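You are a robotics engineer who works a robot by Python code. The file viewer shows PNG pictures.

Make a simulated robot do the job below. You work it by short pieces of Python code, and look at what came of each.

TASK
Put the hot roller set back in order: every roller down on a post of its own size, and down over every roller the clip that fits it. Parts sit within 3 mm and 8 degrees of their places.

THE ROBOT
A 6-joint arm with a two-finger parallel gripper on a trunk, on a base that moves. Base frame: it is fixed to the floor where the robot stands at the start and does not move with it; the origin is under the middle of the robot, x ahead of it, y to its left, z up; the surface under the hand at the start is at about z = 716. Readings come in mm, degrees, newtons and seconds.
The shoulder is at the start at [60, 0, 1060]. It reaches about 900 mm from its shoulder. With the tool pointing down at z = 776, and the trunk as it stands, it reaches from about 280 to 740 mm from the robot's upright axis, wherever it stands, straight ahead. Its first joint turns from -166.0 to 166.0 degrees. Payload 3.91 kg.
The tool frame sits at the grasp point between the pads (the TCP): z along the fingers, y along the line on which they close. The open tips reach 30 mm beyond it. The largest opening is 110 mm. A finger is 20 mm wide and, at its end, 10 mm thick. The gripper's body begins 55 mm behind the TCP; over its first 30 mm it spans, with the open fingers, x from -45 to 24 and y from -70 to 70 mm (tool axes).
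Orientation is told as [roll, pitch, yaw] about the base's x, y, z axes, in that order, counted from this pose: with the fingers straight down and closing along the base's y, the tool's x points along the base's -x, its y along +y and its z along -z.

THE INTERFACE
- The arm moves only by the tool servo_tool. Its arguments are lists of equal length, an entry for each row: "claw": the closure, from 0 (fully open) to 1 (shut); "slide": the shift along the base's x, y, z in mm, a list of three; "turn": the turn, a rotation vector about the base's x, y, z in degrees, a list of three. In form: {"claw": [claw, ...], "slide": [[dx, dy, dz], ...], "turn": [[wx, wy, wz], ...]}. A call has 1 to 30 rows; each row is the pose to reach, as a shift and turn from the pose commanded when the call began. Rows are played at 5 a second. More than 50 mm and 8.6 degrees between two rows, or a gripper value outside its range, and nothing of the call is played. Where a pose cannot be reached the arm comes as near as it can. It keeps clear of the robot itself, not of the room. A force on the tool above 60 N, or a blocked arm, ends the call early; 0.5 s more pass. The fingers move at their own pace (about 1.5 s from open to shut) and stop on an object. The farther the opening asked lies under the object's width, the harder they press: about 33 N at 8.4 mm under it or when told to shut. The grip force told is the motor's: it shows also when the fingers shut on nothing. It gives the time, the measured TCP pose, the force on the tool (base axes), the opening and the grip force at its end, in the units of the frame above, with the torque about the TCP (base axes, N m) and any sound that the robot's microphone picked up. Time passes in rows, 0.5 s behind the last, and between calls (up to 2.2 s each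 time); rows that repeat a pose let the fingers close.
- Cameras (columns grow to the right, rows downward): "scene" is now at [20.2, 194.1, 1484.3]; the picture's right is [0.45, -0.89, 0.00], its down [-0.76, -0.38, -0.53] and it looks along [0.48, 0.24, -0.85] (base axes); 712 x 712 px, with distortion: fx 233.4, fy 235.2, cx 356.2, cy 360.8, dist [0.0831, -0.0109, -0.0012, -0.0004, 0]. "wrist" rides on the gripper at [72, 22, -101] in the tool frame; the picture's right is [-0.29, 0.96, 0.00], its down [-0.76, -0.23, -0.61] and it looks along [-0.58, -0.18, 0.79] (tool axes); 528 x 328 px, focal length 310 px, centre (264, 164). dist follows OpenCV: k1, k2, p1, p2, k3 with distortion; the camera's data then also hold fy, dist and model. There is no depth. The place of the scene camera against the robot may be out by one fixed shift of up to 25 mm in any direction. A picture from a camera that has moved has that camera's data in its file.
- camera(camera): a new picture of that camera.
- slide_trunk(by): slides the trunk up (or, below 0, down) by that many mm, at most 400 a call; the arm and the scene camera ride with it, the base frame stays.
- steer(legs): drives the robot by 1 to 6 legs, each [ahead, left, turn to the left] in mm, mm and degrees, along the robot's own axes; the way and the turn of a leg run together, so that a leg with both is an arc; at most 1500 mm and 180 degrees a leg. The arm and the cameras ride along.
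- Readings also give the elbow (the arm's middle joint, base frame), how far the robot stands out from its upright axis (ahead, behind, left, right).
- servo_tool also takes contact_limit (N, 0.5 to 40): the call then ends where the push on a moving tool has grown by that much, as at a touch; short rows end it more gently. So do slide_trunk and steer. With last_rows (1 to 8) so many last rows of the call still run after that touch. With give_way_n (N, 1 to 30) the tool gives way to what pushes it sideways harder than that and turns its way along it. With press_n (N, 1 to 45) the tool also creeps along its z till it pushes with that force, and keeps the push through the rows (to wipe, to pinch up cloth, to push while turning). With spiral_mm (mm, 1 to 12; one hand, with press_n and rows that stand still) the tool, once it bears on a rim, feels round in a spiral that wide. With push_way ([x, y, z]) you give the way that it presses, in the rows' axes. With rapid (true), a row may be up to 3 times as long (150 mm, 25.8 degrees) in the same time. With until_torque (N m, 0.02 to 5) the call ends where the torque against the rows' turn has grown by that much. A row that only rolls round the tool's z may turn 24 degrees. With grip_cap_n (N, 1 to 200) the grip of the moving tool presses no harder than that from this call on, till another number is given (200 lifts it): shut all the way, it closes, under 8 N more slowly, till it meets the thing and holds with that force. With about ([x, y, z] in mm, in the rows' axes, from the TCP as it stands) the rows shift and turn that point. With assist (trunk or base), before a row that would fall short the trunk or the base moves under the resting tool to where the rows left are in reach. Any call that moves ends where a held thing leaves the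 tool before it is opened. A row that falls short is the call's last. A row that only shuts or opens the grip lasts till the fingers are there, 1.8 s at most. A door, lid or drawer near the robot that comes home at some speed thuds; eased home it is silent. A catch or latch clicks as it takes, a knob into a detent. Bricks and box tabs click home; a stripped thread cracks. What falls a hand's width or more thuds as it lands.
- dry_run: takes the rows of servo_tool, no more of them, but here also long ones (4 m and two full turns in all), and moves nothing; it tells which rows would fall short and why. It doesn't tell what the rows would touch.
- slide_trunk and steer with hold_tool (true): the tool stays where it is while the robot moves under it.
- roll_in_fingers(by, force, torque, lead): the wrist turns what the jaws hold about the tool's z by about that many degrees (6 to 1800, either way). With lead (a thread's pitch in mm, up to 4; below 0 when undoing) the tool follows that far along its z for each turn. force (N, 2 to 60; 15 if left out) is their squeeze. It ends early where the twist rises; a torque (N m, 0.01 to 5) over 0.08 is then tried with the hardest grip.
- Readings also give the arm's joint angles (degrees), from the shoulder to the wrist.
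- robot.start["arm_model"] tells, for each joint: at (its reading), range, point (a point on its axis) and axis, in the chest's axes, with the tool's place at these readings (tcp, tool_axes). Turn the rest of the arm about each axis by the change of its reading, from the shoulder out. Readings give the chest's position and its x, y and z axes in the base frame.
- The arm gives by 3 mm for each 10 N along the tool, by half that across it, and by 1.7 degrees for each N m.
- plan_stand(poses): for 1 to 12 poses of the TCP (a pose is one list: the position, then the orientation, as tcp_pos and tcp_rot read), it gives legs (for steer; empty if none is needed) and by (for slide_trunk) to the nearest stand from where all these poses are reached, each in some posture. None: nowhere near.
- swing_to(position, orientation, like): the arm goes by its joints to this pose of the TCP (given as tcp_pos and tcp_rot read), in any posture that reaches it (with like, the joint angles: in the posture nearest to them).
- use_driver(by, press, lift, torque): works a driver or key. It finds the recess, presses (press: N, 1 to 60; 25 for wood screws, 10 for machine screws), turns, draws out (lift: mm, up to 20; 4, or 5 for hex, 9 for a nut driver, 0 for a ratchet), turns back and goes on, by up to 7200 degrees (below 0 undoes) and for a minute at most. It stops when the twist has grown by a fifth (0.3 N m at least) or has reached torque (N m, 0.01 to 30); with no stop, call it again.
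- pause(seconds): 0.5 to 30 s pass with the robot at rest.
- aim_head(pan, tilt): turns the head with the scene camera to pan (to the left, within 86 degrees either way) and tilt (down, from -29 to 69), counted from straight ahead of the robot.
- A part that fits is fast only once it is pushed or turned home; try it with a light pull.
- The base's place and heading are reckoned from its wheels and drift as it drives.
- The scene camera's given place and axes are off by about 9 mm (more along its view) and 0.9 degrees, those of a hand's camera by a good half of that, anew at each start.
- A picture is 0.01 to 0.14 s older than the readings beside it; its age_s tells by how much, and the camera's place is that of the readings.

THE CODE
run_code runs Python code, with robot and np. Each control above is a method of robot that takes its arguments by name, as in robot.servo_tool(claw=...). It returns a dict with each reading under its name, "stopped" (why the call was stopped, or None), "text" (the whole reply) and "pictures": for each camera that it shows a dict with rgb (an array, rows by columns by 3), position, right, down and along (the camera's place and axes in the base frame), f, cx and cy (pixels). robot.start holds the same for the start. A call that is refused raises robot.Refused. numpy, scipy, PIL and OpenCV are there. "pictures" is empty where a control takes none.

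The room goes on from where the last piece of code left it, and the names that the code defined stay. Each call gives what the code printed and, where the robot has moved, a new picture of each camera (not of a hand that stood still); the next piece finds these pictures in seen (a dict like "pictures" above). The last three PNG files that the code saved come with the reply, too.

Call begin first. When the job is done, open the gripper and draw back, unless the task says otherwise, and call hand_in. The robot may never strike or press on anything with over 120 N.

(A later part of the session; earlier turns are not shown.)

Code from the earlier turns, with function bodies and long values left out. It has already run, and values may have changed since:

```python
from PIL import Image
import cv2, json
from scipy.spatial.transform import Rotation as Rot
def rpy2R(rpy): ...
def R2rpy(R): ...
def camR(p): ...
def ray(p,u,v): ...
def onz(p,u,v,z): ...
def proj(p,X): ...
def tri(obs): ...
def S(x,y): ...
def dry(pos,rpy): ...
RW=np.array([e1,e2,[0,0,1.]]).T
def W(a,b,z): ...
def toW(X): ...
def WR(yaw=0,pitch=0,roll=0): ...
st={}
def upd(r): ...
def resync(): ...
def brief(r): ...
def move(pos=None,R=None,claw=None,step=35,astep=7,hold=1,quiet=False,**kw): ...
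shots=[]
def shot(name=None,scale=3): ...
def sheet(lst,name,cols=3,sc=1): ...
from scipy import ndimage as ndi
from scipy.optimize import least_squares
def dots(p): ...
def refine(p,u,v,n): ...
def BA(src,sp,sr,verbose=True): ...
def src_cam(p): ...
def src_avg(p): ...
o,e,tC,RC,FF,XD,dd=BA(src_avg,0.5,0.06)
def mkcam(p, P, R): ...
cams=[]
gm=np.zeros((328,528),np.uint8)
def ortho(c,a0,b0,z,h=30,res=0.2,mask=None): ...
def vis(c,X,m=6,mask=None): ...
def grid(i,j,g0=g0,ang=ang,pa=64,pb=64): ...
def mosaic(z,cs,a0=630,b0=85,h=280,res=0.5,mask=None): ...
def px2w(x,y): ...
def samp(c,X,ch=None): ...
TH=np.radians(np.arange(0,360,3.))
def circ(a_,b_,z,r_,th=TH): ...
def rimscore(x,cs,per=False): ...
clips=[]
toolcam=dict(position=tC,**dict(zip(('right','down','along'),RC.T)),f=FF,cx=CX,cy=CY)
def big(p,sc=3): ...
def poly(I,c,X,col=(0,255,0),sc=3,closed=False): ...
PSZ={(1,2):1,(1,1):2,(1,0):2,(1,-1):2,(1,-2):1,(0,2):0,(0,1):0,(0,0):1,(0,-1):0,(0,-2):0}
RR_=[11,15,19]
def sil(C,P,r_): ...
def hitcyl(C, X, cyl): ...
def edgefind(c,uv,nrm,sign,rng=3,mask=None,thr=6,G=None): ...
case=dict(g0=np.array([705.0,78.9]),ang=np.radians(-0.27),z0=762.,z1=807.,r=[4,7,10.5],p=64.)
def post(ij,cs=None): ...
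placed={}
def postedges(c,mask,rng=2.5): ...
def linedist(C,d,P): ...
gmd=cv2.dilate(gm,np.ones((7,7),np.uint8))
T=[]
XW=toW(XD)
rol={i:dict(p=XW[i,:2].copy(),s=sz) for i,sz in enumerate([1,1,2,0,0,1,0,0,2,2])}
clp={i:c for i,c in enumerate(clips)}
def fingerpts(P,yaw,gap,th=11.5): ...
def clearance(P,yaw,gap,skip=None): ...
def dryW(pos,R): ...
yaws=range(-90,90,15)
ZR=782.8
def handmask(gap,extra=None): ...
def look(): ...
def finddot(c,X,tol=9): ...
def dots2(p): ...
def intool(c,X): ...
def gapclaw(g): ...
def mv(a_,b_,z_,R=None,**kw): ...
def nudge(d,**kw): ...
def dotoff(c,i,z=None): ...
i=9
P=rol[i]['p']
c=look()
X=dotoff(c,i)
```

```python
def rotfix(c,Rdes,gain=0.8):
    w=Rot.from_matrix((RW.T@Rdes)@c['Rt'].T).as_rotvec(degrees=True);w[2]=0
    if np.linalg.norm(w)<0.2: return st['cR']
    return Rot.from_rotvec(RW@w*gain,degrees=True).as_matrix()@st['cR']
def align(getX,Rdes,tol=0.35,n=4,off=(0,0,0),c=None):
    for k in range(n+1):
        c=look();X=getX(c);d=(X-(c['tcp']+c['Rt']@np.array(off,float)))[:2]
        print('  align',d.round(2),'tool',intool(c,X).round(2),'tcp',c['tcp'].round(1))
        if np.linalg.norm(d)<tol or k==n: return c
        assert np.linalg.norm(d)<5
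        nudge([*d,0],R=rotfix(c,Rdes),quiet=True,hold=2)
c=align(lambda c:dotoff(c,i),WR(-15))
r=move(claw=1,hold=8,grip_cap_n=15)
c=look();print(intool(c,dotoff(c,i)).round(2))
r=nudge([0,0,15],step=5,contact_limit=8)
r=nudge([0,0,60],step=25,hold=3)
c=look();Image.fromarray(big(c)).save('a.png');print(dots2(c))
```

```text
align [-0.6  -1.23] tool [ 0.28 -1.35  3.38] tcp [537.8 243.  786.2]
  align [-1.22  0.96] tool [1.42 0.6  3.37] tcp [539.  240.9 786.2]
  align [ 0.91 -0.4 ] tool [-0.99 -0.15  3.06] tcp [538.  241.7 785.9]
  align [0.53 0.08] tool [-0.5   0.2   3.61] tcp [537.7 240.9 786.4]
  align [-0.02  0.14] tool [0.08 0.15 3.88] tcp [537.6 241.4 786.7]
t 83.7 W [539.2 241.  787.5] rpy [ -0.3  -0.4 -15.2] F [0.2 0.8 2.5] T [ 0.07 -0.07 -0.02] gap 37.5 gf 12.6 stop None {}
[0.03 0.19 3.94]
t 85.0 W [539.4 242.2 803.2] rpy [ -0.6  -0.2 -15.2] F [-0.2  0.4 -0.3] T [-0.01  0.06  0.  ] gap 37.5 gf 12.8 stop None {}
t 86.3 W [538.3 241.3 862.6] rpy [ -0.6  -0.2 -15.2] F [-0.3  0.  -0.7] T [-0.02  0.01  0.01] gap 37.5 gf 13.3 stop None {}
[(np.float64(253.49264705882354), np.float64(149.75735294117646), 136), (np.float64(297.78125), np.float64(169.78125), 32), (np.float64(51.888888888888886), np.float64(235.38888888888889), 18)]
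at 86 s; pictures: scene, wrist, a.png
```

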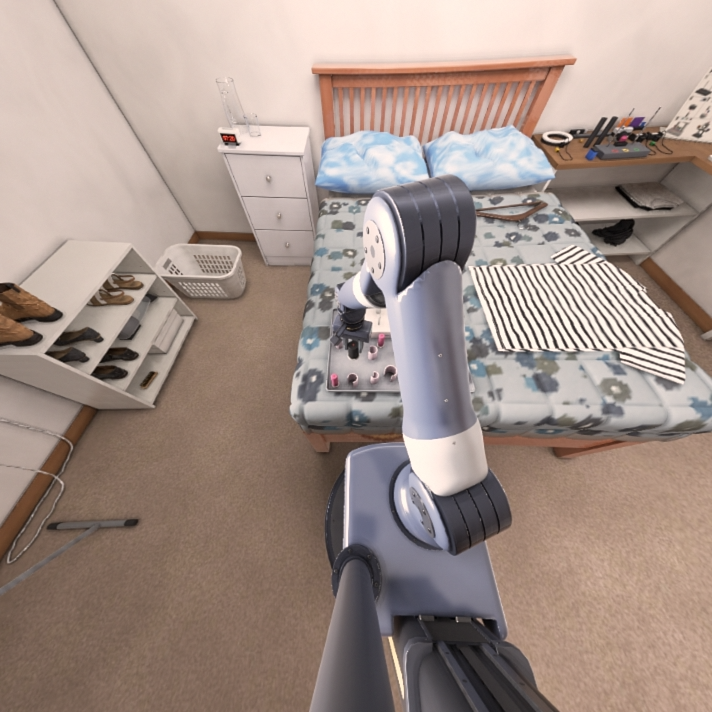

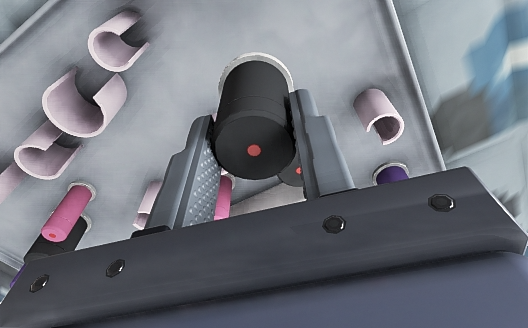

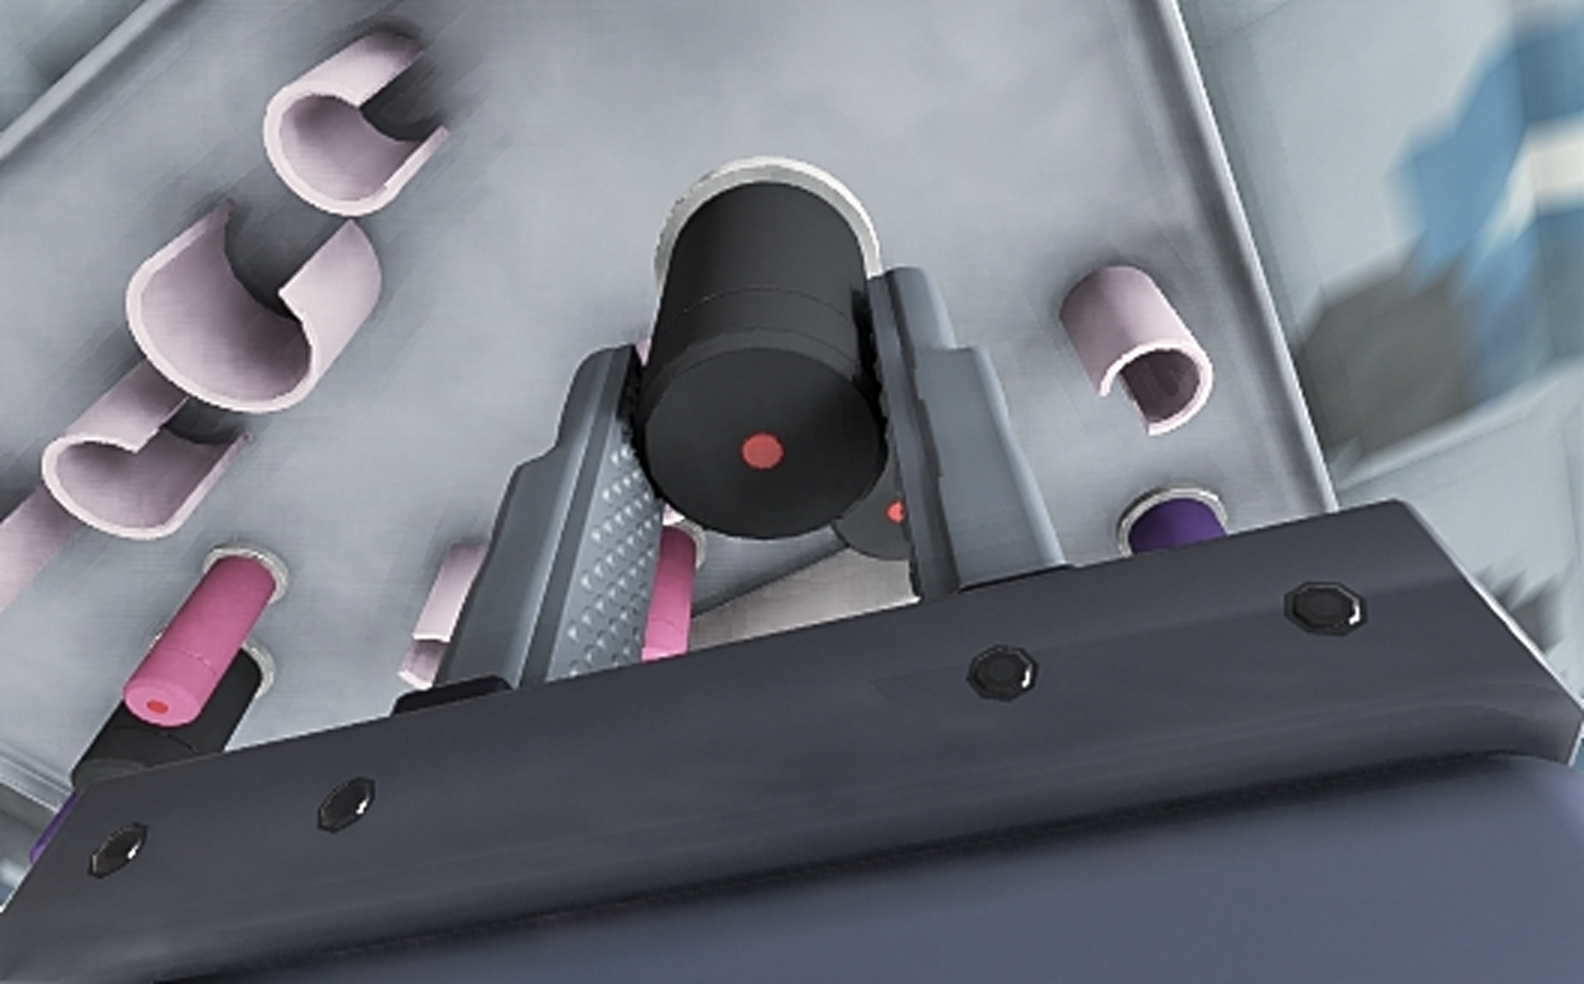

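```python
def arcfit(c,cen,r_,sign,span=65,rng=4,G=None,free_r=False,cam=toolcam,nrm3=np.array([0,0,1.]),draw=None,thr=5):
    # circle (in the frame of cam) of radius r_ about cen, arc facing the camera
    cen=np.array(cen,float);n3=nrm3/np.linalg.norm(nrm3);u=cam['position']-cen;u=u-n3*(u@n3);u/=np.linalg.norm(u);v=np.cross(n3,u)
    th=np.radians(np.linspace(-span,span,41));dirs=np.outer(np.cos(th),u)+np.outer(np.sin(th),v)
    for it in range(4):
        uv=proj(cam,cen+r_*dirs);t=np.gradient(uv,axis=0);t/=np.linalg.norm(t,axis=1,keepdims=True);n=np.c_[-t[:,1],t[:,0]]
        n*=np.sign(((proj(cam,cen+(r_+.5)*dirs)-uv)*n).sum(1))[:,None]
        e,ok=edgefind(c,uv,n,sign,rng if it<2 else 2,None,thr,G)
        D=np.array([ray(cam,*x) for x in e[ok]]);Q=cam['position']+D*(((cen-cam['position'])@n3)/(D@n3))[:,None]
        o=least_squares(lambda x:np.linalg.norm(Q-cen-x[0]*u-x[1]*v,axis=1)-r_-(x[2] if free_r else 0),np.zeros(3 if free_r else 2),loss='cauchy',f_scale=.2)
        cen=cen+o.x[0]*u+o.x[1]*v
        if free_r: r_+=o.x[2]
    return cen,r_,ok.sum(),np.median(abs(o.fun))
def chan(c,s_): return c['rgb'][...,1].astype(np.float32)
cpre=mkcam(shots[-3],*src_avg(shots[-3]))
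X=dotoff(cpre,9);print('pre top',X)
for z in (720,721,722,723,724):
    print(z,arcfit(cpre,[*X[:2],z],19,1,cam=cpre,G=chan(cpre,2)),arcfit(cpre,[*X[:2],z],19,1,cam=cpre,G=chan(cpre,2),free_r=True)[:2])
uv=refine(c,*[d for d in dots2(c) if d[2]>80][0]);top=onz(toolcam,*uv,3.9);print('top in tool',top)
for H in (60,61,62): print(H,arcfit(c,[0,0,3.9+H],19,1,G=chan(c,2)))
```

```text
pre top [537.5614917  241.57370449 782.8       ]
720 (array([539.11652912, 240.50651678, 720.        ]), 19, np.int64(41), np.float64(0.05026737674232251)) (array([539.49824737, 240.24132518, 720.        ]), np.float64(19.392268259392946))
721 (array([538.83518992, 240.69329496, 721.        ]), 19, np.int64(41), np.float64(0.03883876300486122)) (array([539.11067159, 240.50315211, 721.        ]), np.float64(19.28022647859922))
722 (array([538.55577744, 240.87939941, 722.        ]), 19, np.int64(41), np.float64(0.030565251316041042)) (array([538.72309726, 240.76497775, 722.        ]), np.float64(19.168187508722337))
723 (array([538.27919404, 241.06510574, 723.        ]), 19, np.int64(41), np.float64(0.020702132240767668)) (array([538.33552327, 241.026803  , 723.        ]), np.float64(19.056149281169894))
724 (array([538.00398698, 241.25009751, 724.        ]), 19, np.int64(41), np.float64(0.022772528022318994)) (array([537.94794844, 241.28862871, 724.        ]), np.float64(18.944110079204208))
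top in tool [0.0789666  0.22153576 3.9       ]
60 (array([-0.38785517,  0.34122034, 63.9       ]), 19, np.int64(41), np.float64(0.029148162138561418))
61 (array([-0.69613277,  0.23831468, 64.9       ]), 19, np.int64(41), np.float64(0.03778940778772011))
62 (array([-1.00685458,  0.13425106, 65.9       ]), 19, np.int64(41), np.float64(0.044902187635614155))
at 86 s; pictures: none, as the robot has not moved
```

```python
for i_ in (2,8,9,1,5,7,3):
    rr=RR_[rol[i_]['s']];P=rol[i_]['p'];rows=[]
    for cc in cams:
        u=cc['position'][:2]-P;L=np.linalg.norm(u);u/=L;t=L/(cc['position'][2]-724)
        if not(0.25<t<1.0) or not vis(cc,[*(P+u*rr),724],12): continue
        try: cen,_,n,e=arcfit(cc,[*P,724],rr,1,cam=cc,G=chan(cc,0),rng=3)
        except Exception: continue
        if n>35 and e<0.12: rows.append((t,(cen[:2]-P)@u,(cen[:2]-P)@[-u[1],u[0]]))
    rows=np.array(rows)
    if len(rows): print(i_,len(rows),'z',(724-rows[:,1]/rows[:,0]).round(1),'lat',rows[:,2].round(1),'t',rows[:,0].round(2))
```

```text
2 7 z [725.3 725.4 725.6 725.5 725.6 725.2 725.7] lat [ 0.2  0.2  0.2 -0.1 -0.  -0.   0.1] t [0.66 0.82 0.31 0.61 0.69 0.52 0.46]
8 9 z [725.3 725.5 725.2 725.5 725.8 725.1 725.1 725.1 725.2] lat [ 0.3  0.   0.1 -0.   0.2 -0.1  0.1  0.1  0.1] t [0.76 0.43 0.46 0.49 0.42 0.94 0.75 0.66 0.65]
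9 7 z [724.9 725.4 726.  725.3 724.9 724.9 724.7] lat [ 0.   0.3 -0.  -0.2 -0.  -0.   0. ] t [0.69 0.48 0.48 0.68 0.74 0.78 0.4 ]
1 4 z [725.4 725.5 725.2 725.3] lat [ 0.2  0.1 -0.   0.1] t [0.74 0.47 0.38 0.6 ]
5 5 z [725.  724.9 725.  724.8 725. ] lat [-0.   0.   0.1  0.1 -0.2] t [0.72 0.37 0.83 0.94 0.56]
7 12 z [724.9 725.1 725.  725.1 725.  725.  724.9 725.5 725.4 725.3 725.5 725.2] lat [-0.1  0.2 -0.1  0.  -0.2  0.1 -0.   0.  -0.1  0.1 -0.2 -0.1] t [0.82 0.9  0.69 0.44 0.68 0.74 0.45 0.28 0.51 0.37 0.43 0.34]
3 8 z [725.3 725.2 725.1 725.2 724.9 725.2 725.2 725. ] lat [ 0.1  0.1 -0.  -0.   0.1  0.2 -0.1  0.2] t [0.6  0.66 0.57 0.47 0.59 0.61 0.66 0.31]
at 86 s; pictures: none, as the robot has not moved
```

```python
HJ,HB=57.6,62.
def inhand(c,sz,ztop,ax=np.array([0,0,1.])):
    uv0=proj(toolcam,[0,0,ztop])[0]
    d=min(dots2(c),key=lambda d:np.hypot(d[0]-uv0[0],d[1]-uv0[1]));assert np.hypot(d[0]-uv0[0],d[1]-uv0[1])<15
    top=onz(toolcam,*refine(c,*d),ztop)
    cen,_,n,e=arcfit(c,top+ax*HJ,RR_[sz],1,G=chan(c,0),nrm3=ax)
    a2=(cen-top)/np.linalg.norm(cen-top)
    return dict(top=top,bot=top+a2*HB,ax=a2,n=n,e=e,sz=sz)
def heldpts(h,r_=None):
    r_=RR_[h['sz']]+4.5 if r_ is None else r_
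    return np.vstack([circ(*h['top'],r_,TH[::5]),circ(*h['bot'],r_,TH[::5])])
def shifted(c,d):
    c2=dict(c);c2['position']=c['position']+d;c2['tcp']=c['tcp']+d;return c2
pdots={}
def locate(c,mask,verbose=True):
    d=np.zeros(3)
    for it in range(3):
        c2=shifted(c,d);E=postedges(c2,mask,3.5 if it==0 else 2.5)
        DD=[]
        for k,X in pdots.items():
            if vis(c2,X,5,mask):
                uv=finddot(c2,X)
                if uv is not None: DD.append((X,np.array(uv)))
        if E:
            P=np.array([post(k) for k,_ in E]);D_=np.array([e[1] for e in E]);r_=np.array([case['r'][PSZ[k]] for k,_ in E])
        def f(x):
            out=[x/0.6]
            if E: out.append((linedist(c['position']+x,D_,P)-r_)/0.45)
            for X,uv in DD: out.append((proj(shifted(c,x),X)[0]-uv)/0.4)
            return np.concatenate(out)
        o=least_squares(f,d,loss='soft_l1');d=o.x
    sd=np.sqrt(np.diag(np.linalg.inv(o.jac.T@o.jac)))
    if verbose: print('  loc',d.round(2),'sd',sd.round(2),'edges',len(E),'posts',len(set(k for k,_ in E)),'dots',len(DD),'res',np.median(abs(o.fun[3:])).round(2) if len(o.fun)>3 else None)
    return shifted(c,d)
def overlay(c,h=None,name='a.png'):
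    I=big(c)
    for k in PSZ:
        if (np.r_[post(k),800]-c['position'])@c['along']<25: continue
        if k in placed: poly(I,c,circ(*post(k),825.5,RR_[PSZ[k]]-1),closed=True)
        else: poly(I,c,circ(*post(k),806.5,case['r'][PSZ[k]]),closed=True);poly(I,c,circ(*post(k),case['z0'],case['r'][PSZ[k]]),(0,160,255),closed=True)
    if h is not None:
        poly(I,toolcam,circ(*h['top'],3),(255,255,0),closed=True);poly(I,toolcam,circ(*(h['top']+h['ax']*HJ),RR_[h['sz']]),(255,255,0),closed=True)
    Image.fromarray(I).save(name);return I
h=inhand(c,2,3.9);print(h)
k=(1,0)
mv(*toW(st['cpos'])[:2],905,quiet=True)
mv(*post(k),905,WR(0))
mv(*post(k),880,step=12,hold=2)
c=look();h=inhand(c,2,3.9);print(h)
c=locate(c,handmask(c['gap'],heldpts(h)))
B=c['tcp']+c['Rt']@h['bot'];print('bottom',B.round(2),'err',(post(k)-B[:2]).round(2),'axis',(c['Rt']@h['ax']).round(3))
overlay(c,h);
```

```text
{'top': array([0.0789666 , 0.22153576, 3.9       ]), 'bot': array([ 0.36696035,  0.61613142, 65.8980754 ]), 'ax': array([0.00464506, 0.00636445, 0.99996896]), 'n': np.int64(41), 'e': np.float64(0.0283120705361668), 'sz': 2}
t 89.5 W [767.9  73.1 907. ] rpy [ 0.2 -0.1 -0.2] F [-0.6  0.5 -0.3] T [-0.02  0.02 -0.01] gap 37.5 gf 12.1 stop None {}
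t 90.6 W [770.   76.5 879.3] rpy [ 0.2 -0.1 -0.2] F [ 0.3 -0.3  0.9] T [-0.01 -0.   -0.02] gap 37.5 gf 13.4 stop None {}
{'top': array([0.02498101, 0.16855682, 3.9       ]), 'bot': array([ 0.37642562,  0.60204857, 65.89748843]), 'ax': array([0.00566846, 0.0069918 , 0.99995949]), 'n': np.int64(41), 'e': np.float64(0.02939576011735312), 'sz': 2}
  loc [ 0.44 -1.03  0.  ] sd [0.06 0.1  0.6 ] edges 91 posts 6 dots 0 res 0.19
bottom [768.96  76.47 812.96] err [-0.21  1.66] axis [-0.003  0.011 -1.   ]
at 91 s; pictures: scene, wrist, a.png
```

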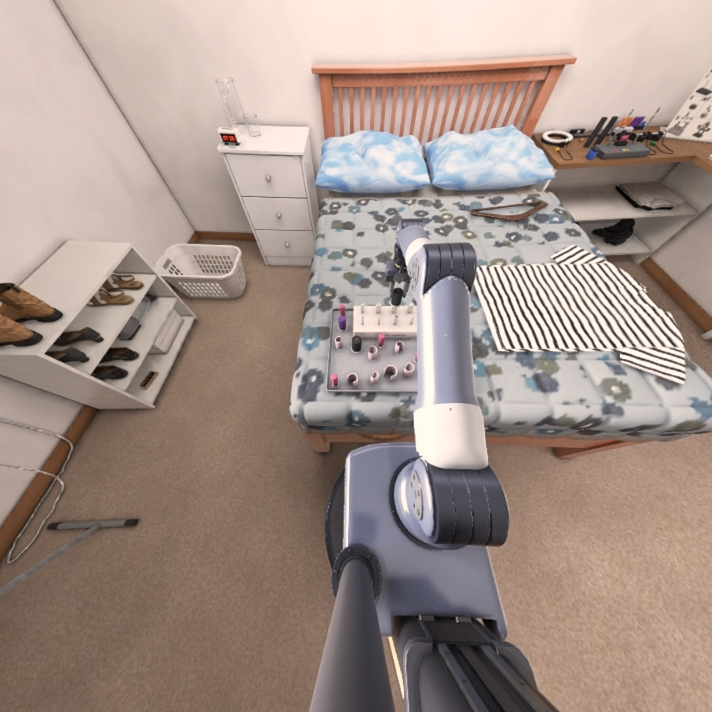

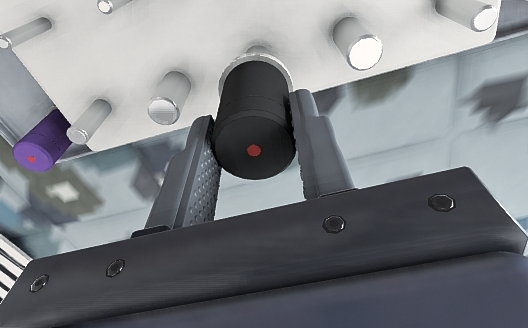

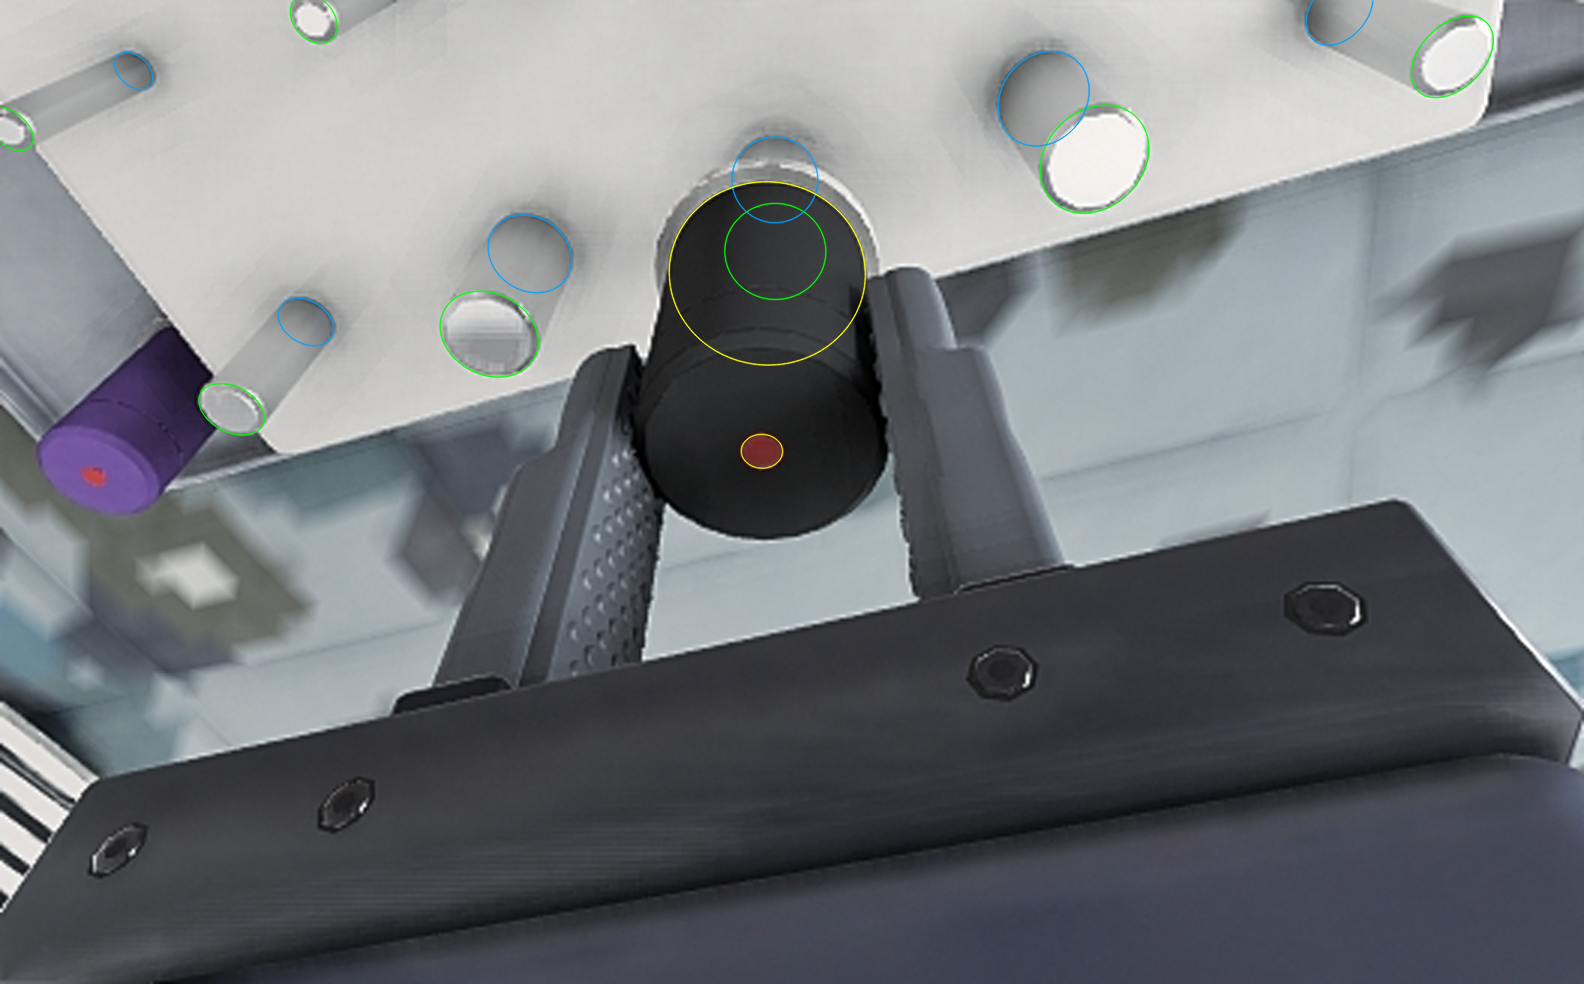

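```python
def measure_roller(k,h0,ax0=np.array([0,0,1.]),verbose=False):
    c=look();h=inhand(c,h0['sz'],h0['top'][2],h0['ax'])
    c=locate(c,handmask(c['gap'],heldpts(h)),verbose)
    B=c['tcp']+c['Rt']@h['bot'];ax=c['Rt']@h['ax'];e=post(k)-B[:2]
    print('  bottom z',B[2].round(1),'err',e.round(2),'tilt',np.degrees(ax[:2]).round(2),'top',h['top'].round(2),'cmd-tcp',(c['cmd']-c['tcp']).round(1))
    return c,h,B,ax,e
def upright(ax,gain=0.8):
    w=np.cross(ax,[0,0,-1.]);w=np.degrees(w)
    return w*gain if np.linalg.norm(w)>0.35 else w*0
def correct(c,B,ax,e,dz=0,gain=1,**kw):
    w=upright(ax);Rw=Rot.from_rotvec(w,degrees=True).as_matrix();arm=B-c['tcp']
    d=np.r_[e*gain,dz]-(Rw@arm-arm)
    return nudge(d,R=RW@Rw@RW.T@st['cR'],hold=2,quiet=True,**kw)
for it in range(5):
    c,h,B,ax,e=measure_roller(k,h,verbose=True)
    if np.linalg.norm(e)<0.4 and B[2]<811.5: break
    correct(c,B,ax,e,810.5-B[2],gain=0.8)
r=nudge([0,0,-10],step=2,contact_limit=5,hold=2)
c,h,B,ax,e=measure_roller(k,h,verbose=True);overlay(c,h);
```

```text
loc [ 0.43 -1.03  0.  ] sd [0.06 0.1  0.6 ] edges 90 posts 6 dots 0 res 0.2
  bottom z 813.0 err [-0.17  1.64] tilt [-0.18  0.68] top [0.02 0.17 3.9 ] cmd-tcp [-0.4  2.6  1.1]
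  loc [-0.05 -0.3   0.  ] sd [0.06 0.1  0.6 ] edges 89 posts 6 dots 0 res 0.17
  bottom z 811.6 err [-0.14  0.35] tilt [-0.28  0.07] top [0.03 0.16 3.9 ] cmd-tcp [-0.8  2.5  0. ]
  loc [ 0.45 -0.15  0.  ] sd [0.06 0.09 0.6 ] edges 94 posts 6 dots 0 res 0.18
  bottom z 809.9 err [-0.09 -0.15] tilt [-0.24 -0.02] top [0.04 0.16 3.9 ] cmd-tcp [-0.8  2.2  0.6]
t 93.6 W [768.6  78.4 866.5] rpy [-0.4 -0.1 -0.2] F [ 0.5 -0.4 -0.9] T [ 0.01 -0.06  0.02] gap 37.5 gf 12.2 stop None {}
  loc [ 0.27 -0.15  0.  ] sd [0.06 0.09 0.6 ] edges 99 posts 6 dots 0 res 0.19
  bottom z 800.9 err [ 0.36 -0.21] tilt [-0.1   0.05] top [0.07 0.17 3.9 ] cmd-tcp [-0.2  2.2 -0.3]
at 94 s; pictures: scene, wrist, a.png
```

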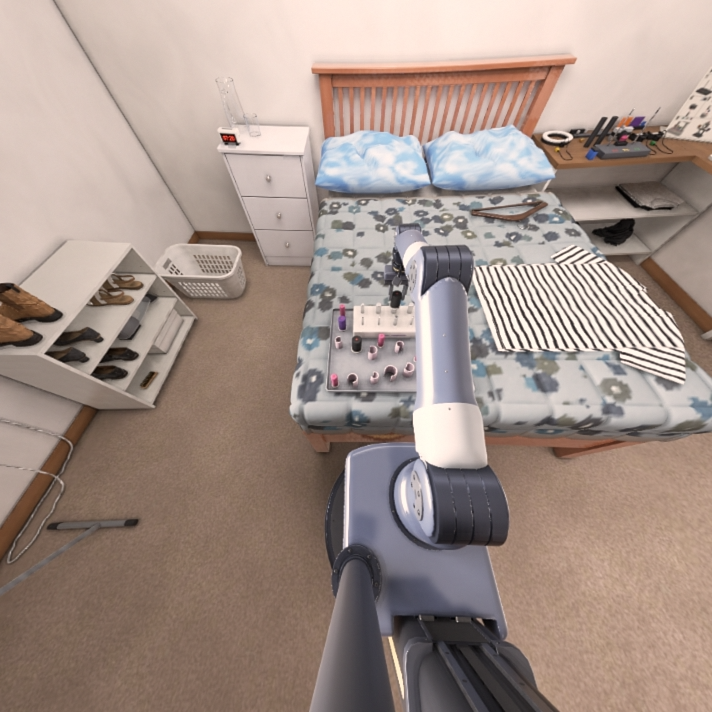

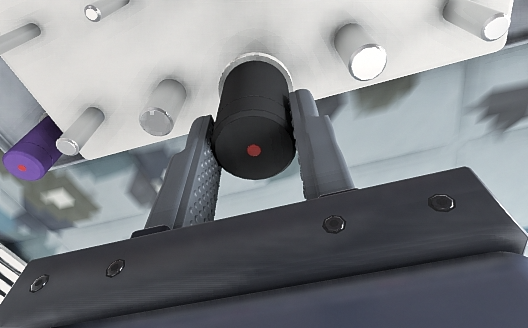

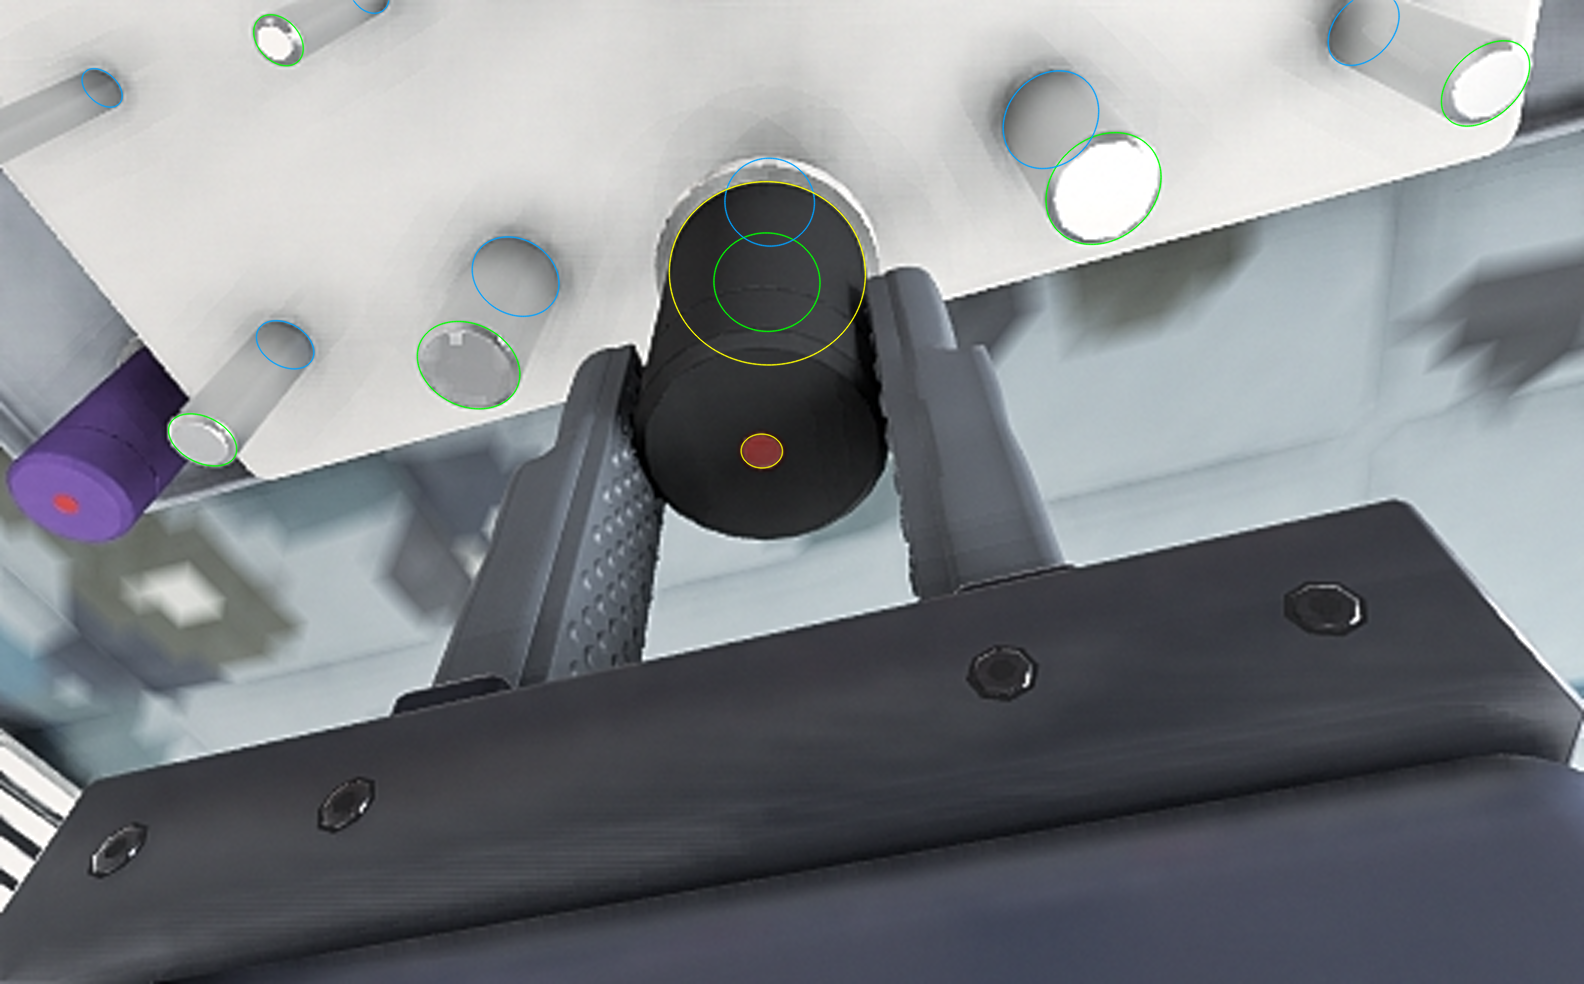

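```python
r=nudge([*(e*.5),770-B[2]],step=4,contact_limit=5,hold=1)
c,h,B,ax,e=measure_roller(k,h,verbose=True)
if not r['stopped']:
    r=nudge([0,0,762-B[2]],step=1.2,contact_limit=4,hold=2)
    print(r['text'])
    c,h,B,ax,e=measure_roller(k,h,verbose=True)
overlay(c,h);
```

```text
t 95.6 W [769.   78.9 835.2] rpy [-0.4 -0.1 -0.2] F [ 1.4 -0.1 -0.5] T [-0.02 -0.07 -0.01] gap 37.5 gf 12.3 stop None {}
  loc [-0.42 -0.33  0.  ] sd [0.07 0.1  0.6 ] edges 75 posts 5 dots 0 res 0.18
  bottom z 769.5 err [ 0.2  -0.18] tilt [ 0.16 -0.06] top [0.13 0.19 3.9 ] cmd-tcp [0.  2.  0.2]
t 97.7 W [768.5  79.9 830.8] rpy [-0.4 -0.1 -0.2] F [ 1.8 -1.5 -0.1] T [-0.06 -0.02  0.02] gap 37.5 gf 12.6 stop stopped in row 8: the force on the tool changed by as much as was asked; the commanded pose now lies on the row's line, as far along as the tool got {}
time_s: 97.7
tcp_pos: [662.7, 397.2, 830.8]
tcp_rot: [-0.4, -0.1, 24.8]
force: [2.3, -0.6, -0.1]
torque: [-0.05, -0.04, 0.02]
finger_gap: 37.5
finger_force: 12.6
joint angles: [-0.2, 76.4, 0.0, 32.7, -0.4, 70.6, 0.8]
elbow: [381.1, 260.9, 1173.5]
joints allow a turn about the tool's z of: [170.0, -170.0]
trunk travel left (down, up): [-500.0, 90.0]
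robot x, y, heading: [12.9, 89.2, 25.0]
stands out: [761.0, 296.0, 296.0, 296.0]
chest position: [16.7, 92.6, 1060.4]
chest axes: [[0.9054, 0.4246, -0.0015], [-0.4246, 0.9054, -0.0004], [0.0012, 0.001, 1.0]]
head pan, tilt: [-0.1, 57.9]
stopped in row 8: the force on the tool changed by as much as was asked; the commanded pose now lies on the row's line, as far along as the tool got
  loc [ 0.34 -0.83  0.  ] sd [0.07 0.1  0.6 ] edges 71 posts 5 dots 0 res 0.14
  bottom z 764.0 err [ 0.02 -0.44] tilt [ 0.16 -0.07] top [0.14 0.2  3.9 ] cmd-tcp [-0.2  1.4  0.9]
at 98 s; pictures: scene, wrist, a.png
```

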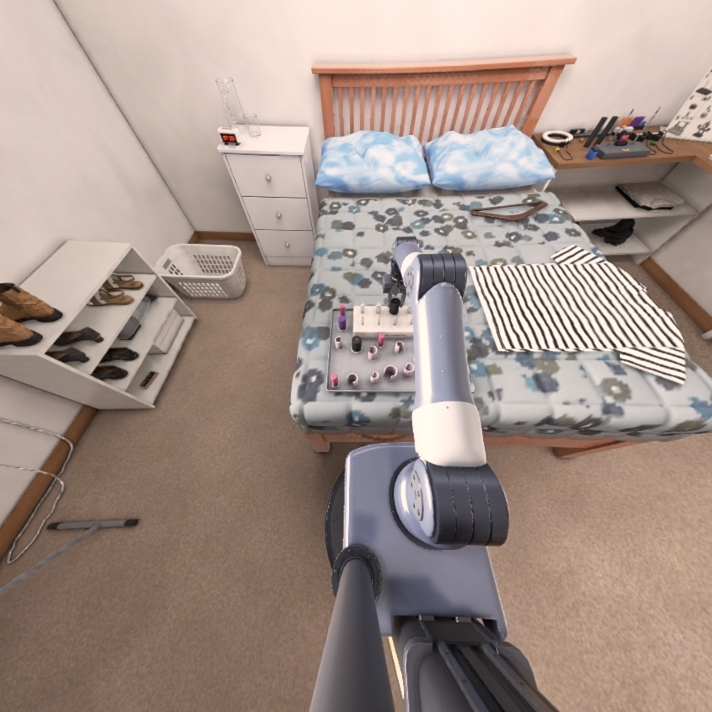

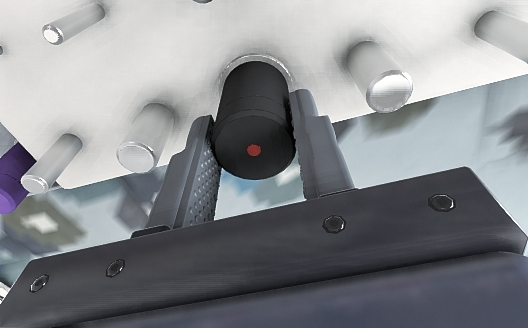

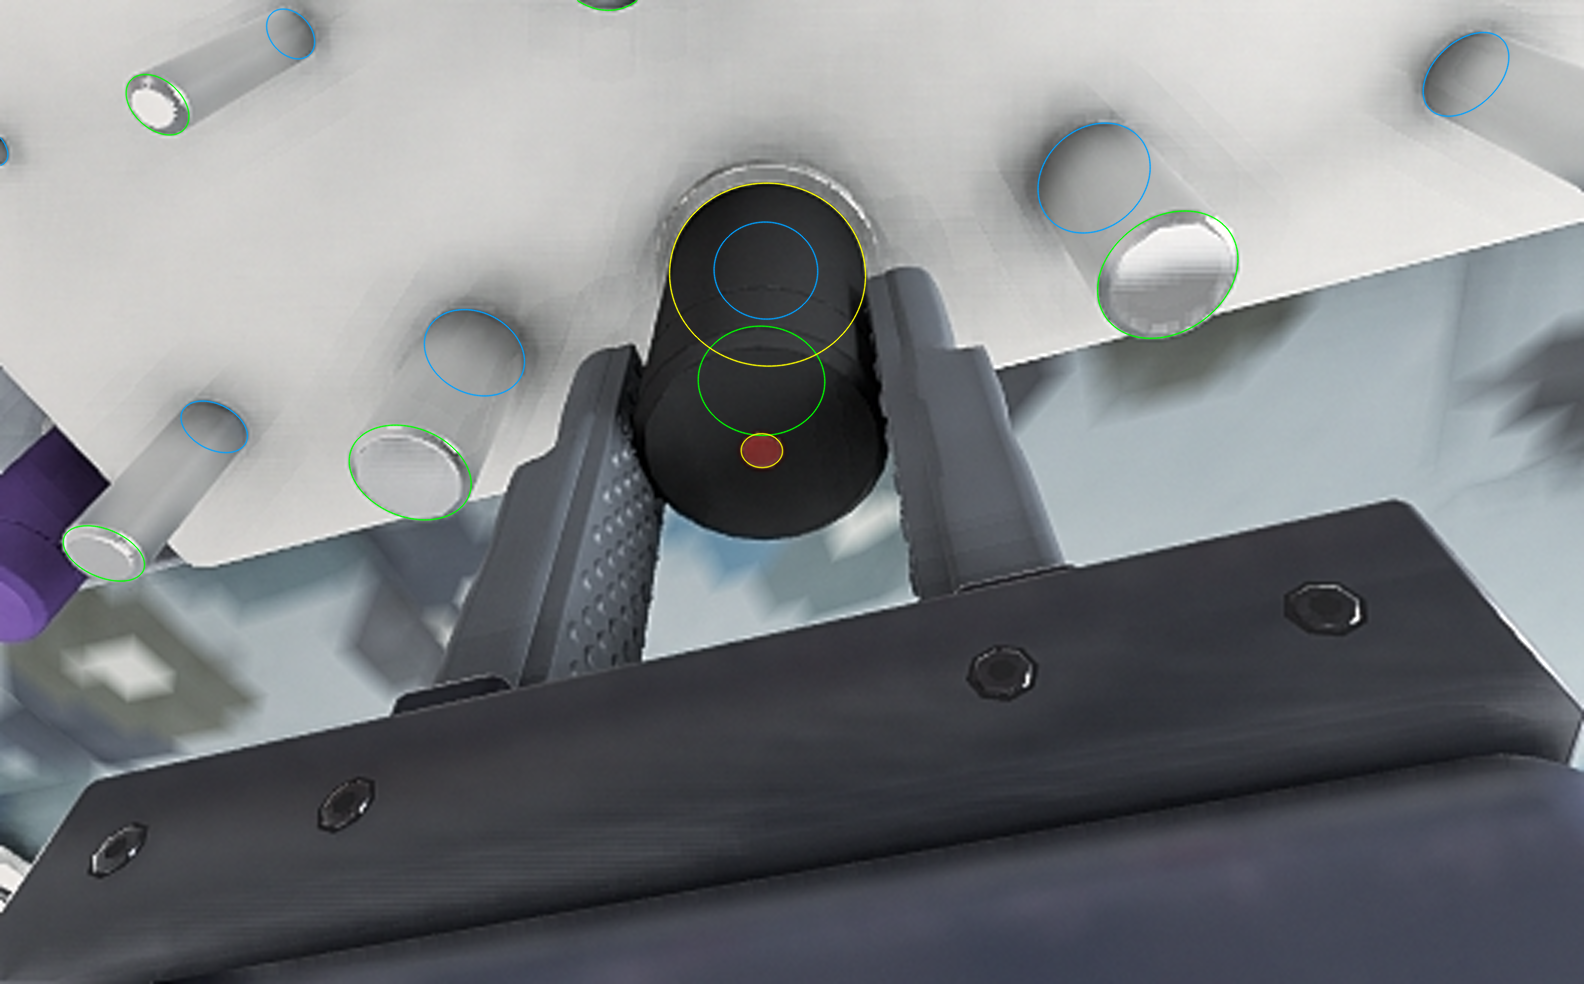

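```python
def move(pos=None,R=None,claw=None,step=35,astep=7,hold=1,quiet=False,**kw):
    pos=st['cpos'] if pos is None else np.array(pos,float)
    R=st['cR'] if R is None else R
    if claw is not None: st['claw']=claw
    while True:
        d=pos-st['cpos']; w=Rot.from_matrix(R@st['cR'].T).as_rotvec(degrees=True)
        n=max(1,int(np.ceil(max(np.linalg.norm(d)/step,np.linalg.norm(w)/astep))))
        m=min(n,30-hold);p0=st['pos'].copy()
        fr=[(i+1)/n for i in range(m)]+[m/n]*hold
        r=robot.servo_tool(claw=[st['claw']]*len(fr),slide=[(d*f).tolist() for f in fr],turn=[(w*f).tolist() for f in fr],**kw)
        upd(r);f=m/n
        if r['stopped']:
            f=float(np.clip((st['pos']-p0)@d/max(d@d,1e-6),0,f))
        st['cpos']=st['cpos']+d*f; st['cR']=Rot.from_rotvec(w*f,degrees=True).as_matrix()@st['cR']
        if r['stopped'] and np.linalg.norm(st['cpos']-st['pos'])>5: resync()
        if m==n or r['stopped']: break
    if not quiet or r['stopped']: brief(r)
    return r
def brief(r):
    Rw=RW.T@rpy2R(r['tcp_rot'])
    extra=[l for l in r['text'].split('\n') if any(w in l.lower() for w in('sound','heard','thud','click','short'))]
    print('t',r['time_s'],'W',toW(r['tcp_pos']).round(1),'rpy',R2rpy(Rw).round(1),'F',toW(r['force']).round(1),'gap',r['finger_gap'],'gf',r['finger_force'],'STOP '+r['stopped'][:60] if r['stopped'] else '',extra or '')
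def release(k,sz,extra=12):
    move(claw=gapclaw(2*RR_[sz]+extra),hold=4,quiet=True)
    nudge([0,0,35],step=12,quiet=True,hold=0,contact_limit=6)
    r=nudge([0,0,905-toW(st['cpos'])[2]],hold=2)
release(k,2);placed[k]=1;del rol[9]
c=look();c=locate(c,handmask(c['gap']))
uv=finddot(c,[*post(k),826.3]);d=ray(c,*uv);t=((post(k)-c['position'][:2])@d[:2])/(d[:2]@d[:2]);print('dot on axis',(c['position']+t*d).round(2),post(k).round(2))
overlay(c);
```

```text
t 101.7 W [766.5  79.  905.4] rpy [-0.5  0.  -0.2] F [0.7 0.6 0.8] gap 50.3 gf 0.1  
  loc [ 0.06 -0.84  0.  ] sd [0.06 0.1  0.6 ] edges 86 posts 5 dots 0 res 0.17
dot on axis [768.89  78.55 825.25] [768.75  78.13]
at 102 s; pictures: scene, wrist, a.png
```

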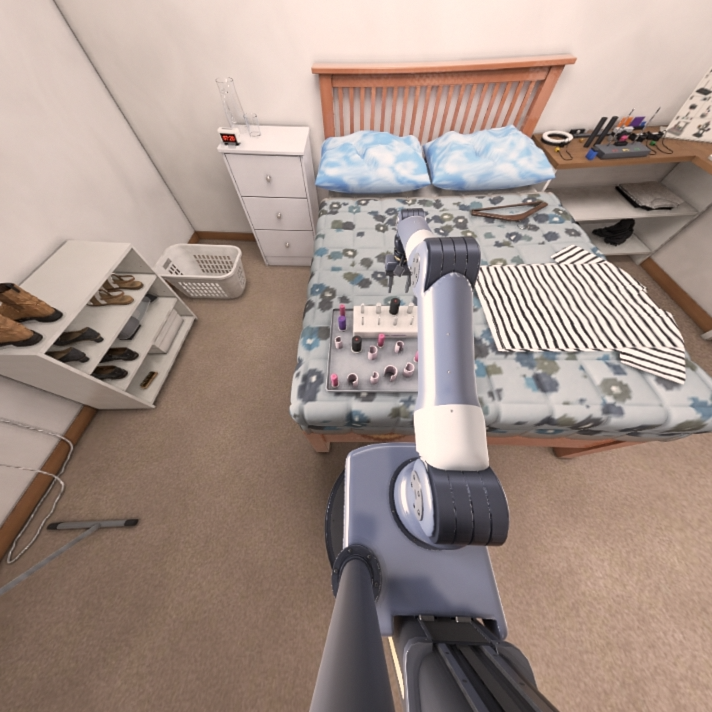

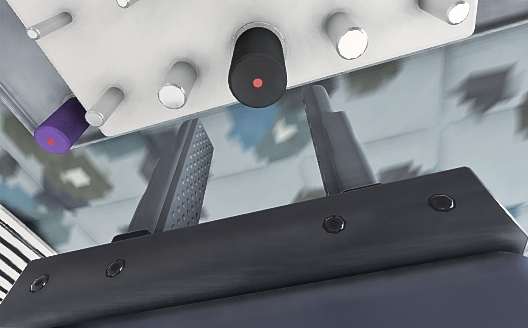

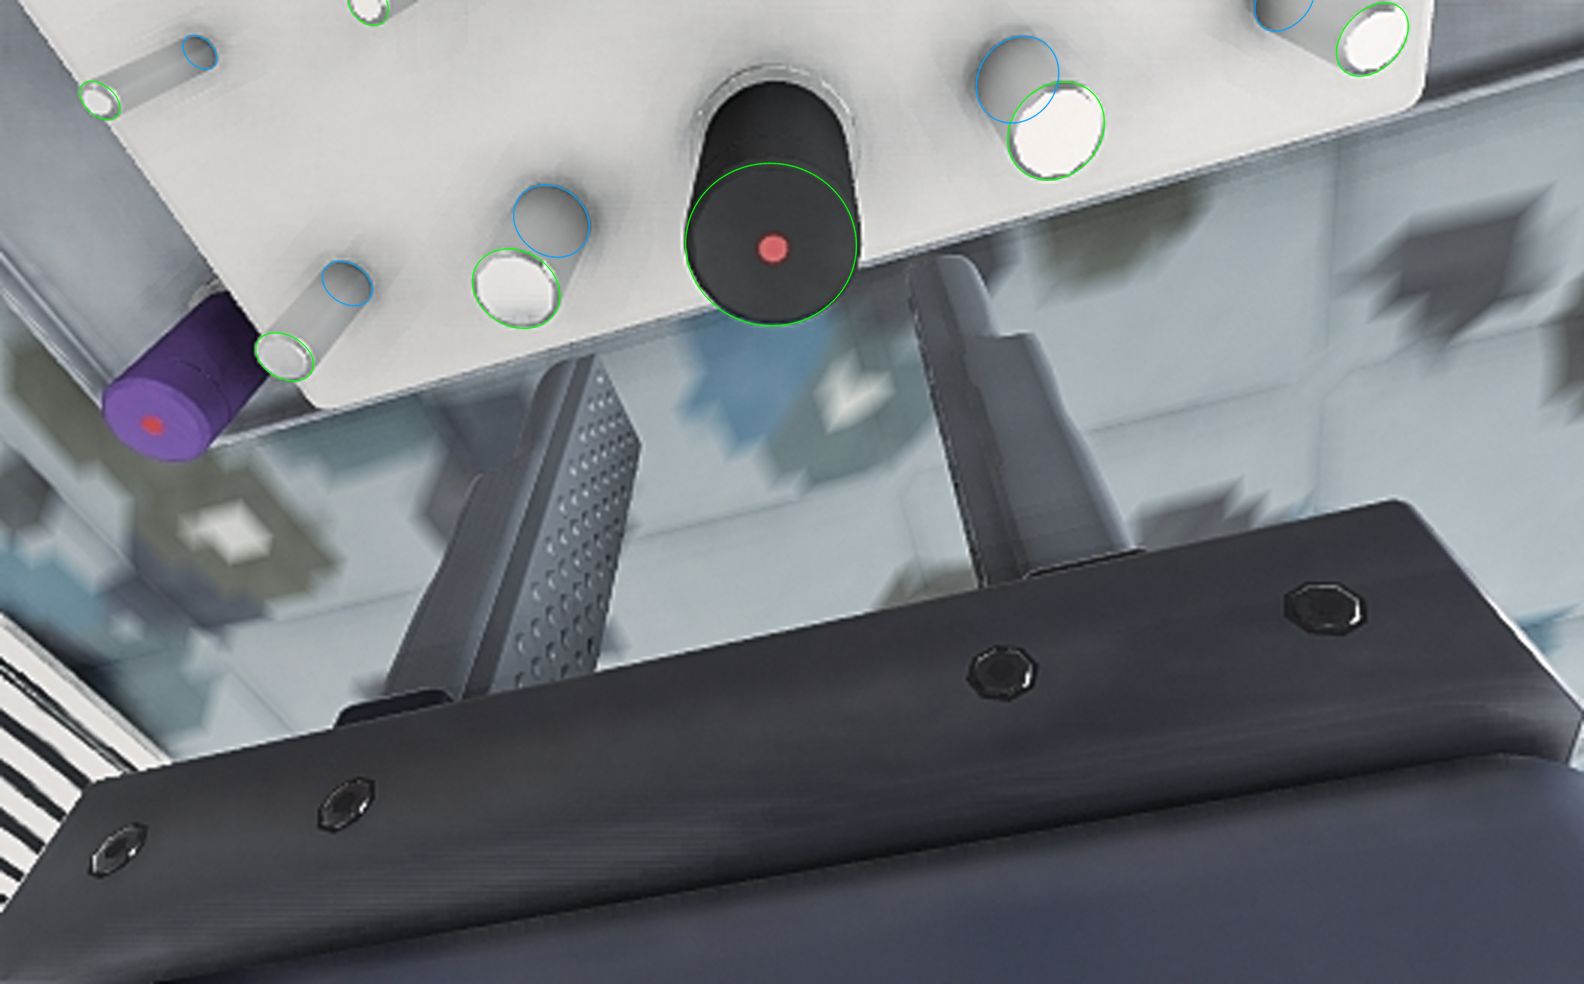

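```python
ZS=826.3
def record(k,name='b.png'):
    c=look();c=locate(c,handmask(c['gap']))
    uv=finddot(c,[*post(k),ZS])
    if uv is None: print('dot not found')
    else:
        X=onz(c,*uv,ZS);print('seated dot - post',(X[:2]-post(k)).round(2));pdots[k]=np.r_[post(k)+np.clip(.7*(X[:2]-post(k)),-.6,.6),ZS]
    overlay(c,None,name)
record(k)
def pick_roller(i,yaw,pitch=0,extra=13,zhigh=905):
    P=rol[i]['p'];sz=rol[i]['s'];Rd=WR(yaw,pitch);Rt=RW.T@Rd
    ax=Rt.T@np.array([0,0,-1.]);off=np.array([-13.5*ax[0]/ax[2],0,3.5])
    G=np.r_[P,ZR]-Rt@off
    print('clearance',round(clearance(P,yaw,2*RR_[sz]+extra,('r',i)),1))
    assert 'every' in dryW(G,Rd) and 'every' in dryW([*G[:2],zhigh],Rd)
    mv(*G[:2],zhigh,Rd,claw=gapclaw(2*RR_[sz]+extra),quiet=True)
    mv(*G[:2],G[2]+38,hold=2,quiet=True)
    c=look();X=dotoff(c,i);d=(X-(c['tcp']+c['Rt']@off))[:2];print('  above: seen-model',(X[:2]-P).round(2),'d',d.round(2))
    assert np.linalg.norm(d)<6
    nudge([*d,0],R=rotfix(c,Rd),quiet=True)
    r=nudge([0,0,G[2]-c['tcp'][2]],step=10,contact_limit=5,hold=2,quiet=True);assert not r['stopped']
    for it in range(5):
        c=look();X=dotoff(c,i);t=intool(c,X);d=(X-(c['tcp']+c['Rt']@off))[:2];print('  in tool',t.round(2))
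        if abs(t[1]-0.15)<0.5 and abs(t[0]-off[0])<1.2: break
        assert np.linalg.norm(d)<5
        nudge([*(d*.7),0],quiet=True,hold=2)
    r=move(claw=1,hold=7,grip_cap_n=15)
    assert abs(r['finger_gap']-2*RR_[sz])<2.5
    c=look();t2=intool(c,dotoff(c,i));zt=(t[2]+t2[2])/2
    r=nudge([0,0,12],step=6,contact_limit=8,hold=0,quiet=True);assert not r['stopped']
    r=nudge([0,0,zhigh-toW(st['cpos'])[2]],step=25,hold=2)
    c=look();h=inhand(c,sz,zt,ax);print('  held',{k_:np.round(v,3) for k_,v in h.items()})
    Image.fromarray(big(c,2)).save('a.png');del rol[i];h['pitch']=pitch
    return h
def place_roller(k,h0,yaw=0,zhigh=905):
    assert PSZ[k]==h0['sz'] and k not in placed
    Rd=WR(yaw,h0['pitch']);Rt=RW.T@Rd;G=np.r_[post(k),813]-Rt@h0['bot']
    assert 'every' in dryW(G,Rd) and 'every' in dryW([*G[:2],zhigh],Rd) and 'every' in dryW(G-[0,0,52],Rd)
    mv(*G[:2],zhigh,Rd,quiet=True)
    mv(*G,step=12,hold=2,quiet=True)
    for it in range(7):
        c,h,B,ax,e=measure_roller(k,h0,verbose=(it==0))
        if np.linalg.norm(e)<0.45 and B[2]<811.7 and np.linalg.norm(ax[:2])<0.012: break
        assert np.linalg.norm(e)<7
        correct(c,B,ax,e,810.5-B[2],gain=0.8)
    overlay(c,h,'a.png')
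    assert np.linalg.norm(e)<0.8
    r=nudge([0,0,800-B[2]],step=2,contact_limit=5,hold=1);assert not r['stopped']
    c,h,B,ax,e=measure_roller(k,h0)
    assert abs(h['top'][0]-h0['top'][0])<1 and np.linalg.norm(e)<1.3
    r=nudge([*(e*.5),770-B[2]],step=4,contact_limit=6,hold=1);assert not r['stopped']
    c,h,B,ax,e=measure_roller(k,h0)
    r=nudge([0,0,762-B[2]],step=1.2,contact_limit=4,hold=2)
    c,h,B,ax,e=measure_roller(k,h0)
    assert B[2]<766.3
    release(k,h0['sz']);placed[k]=1;record(k)
h=pick_roller(8,25)
```

```text
loc [ 0.06 -0.85  0.  ] sd [0.06 0.1  0.6 ] edges 85 posts 5 dots 0 res 0.14
seated dot - post [-0.29  0.56]
clearance 22.4
  above: seen-model [ 0.17 -0.28] d [-2.03  2.73]
  in tool [-0.13 -2.14  2.72]
  in tool [ 0.59 -1.16  2.3 ]
  in tool [-0.3   0.08  2.6 ]
t 111.2 W [617.2 229.8 785.9] rpy [ 0.1  0.1 25.1] F [-0.  -0.3  0.1] gap 37.4 gf 13.2  
t 113.9 W [616.1 229.7 903.5] rpy [ 0.1  0.1 25.1] F [ 0.1 -1.3  0. ] gap 37.4 gf 12.4  
  held {'top': array([-0.342,  0.351,  2.589]), 'bot': array([-0.341,  0.424, 64.589]), 'ax': array([0.   , 0.001, 1.   ]), 'n': np.int64(41), 'e': np.float64(0.043), 'sz': np.int64(2)}
at 114 s; pictures: scene, wrist, b.png, a.png
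```

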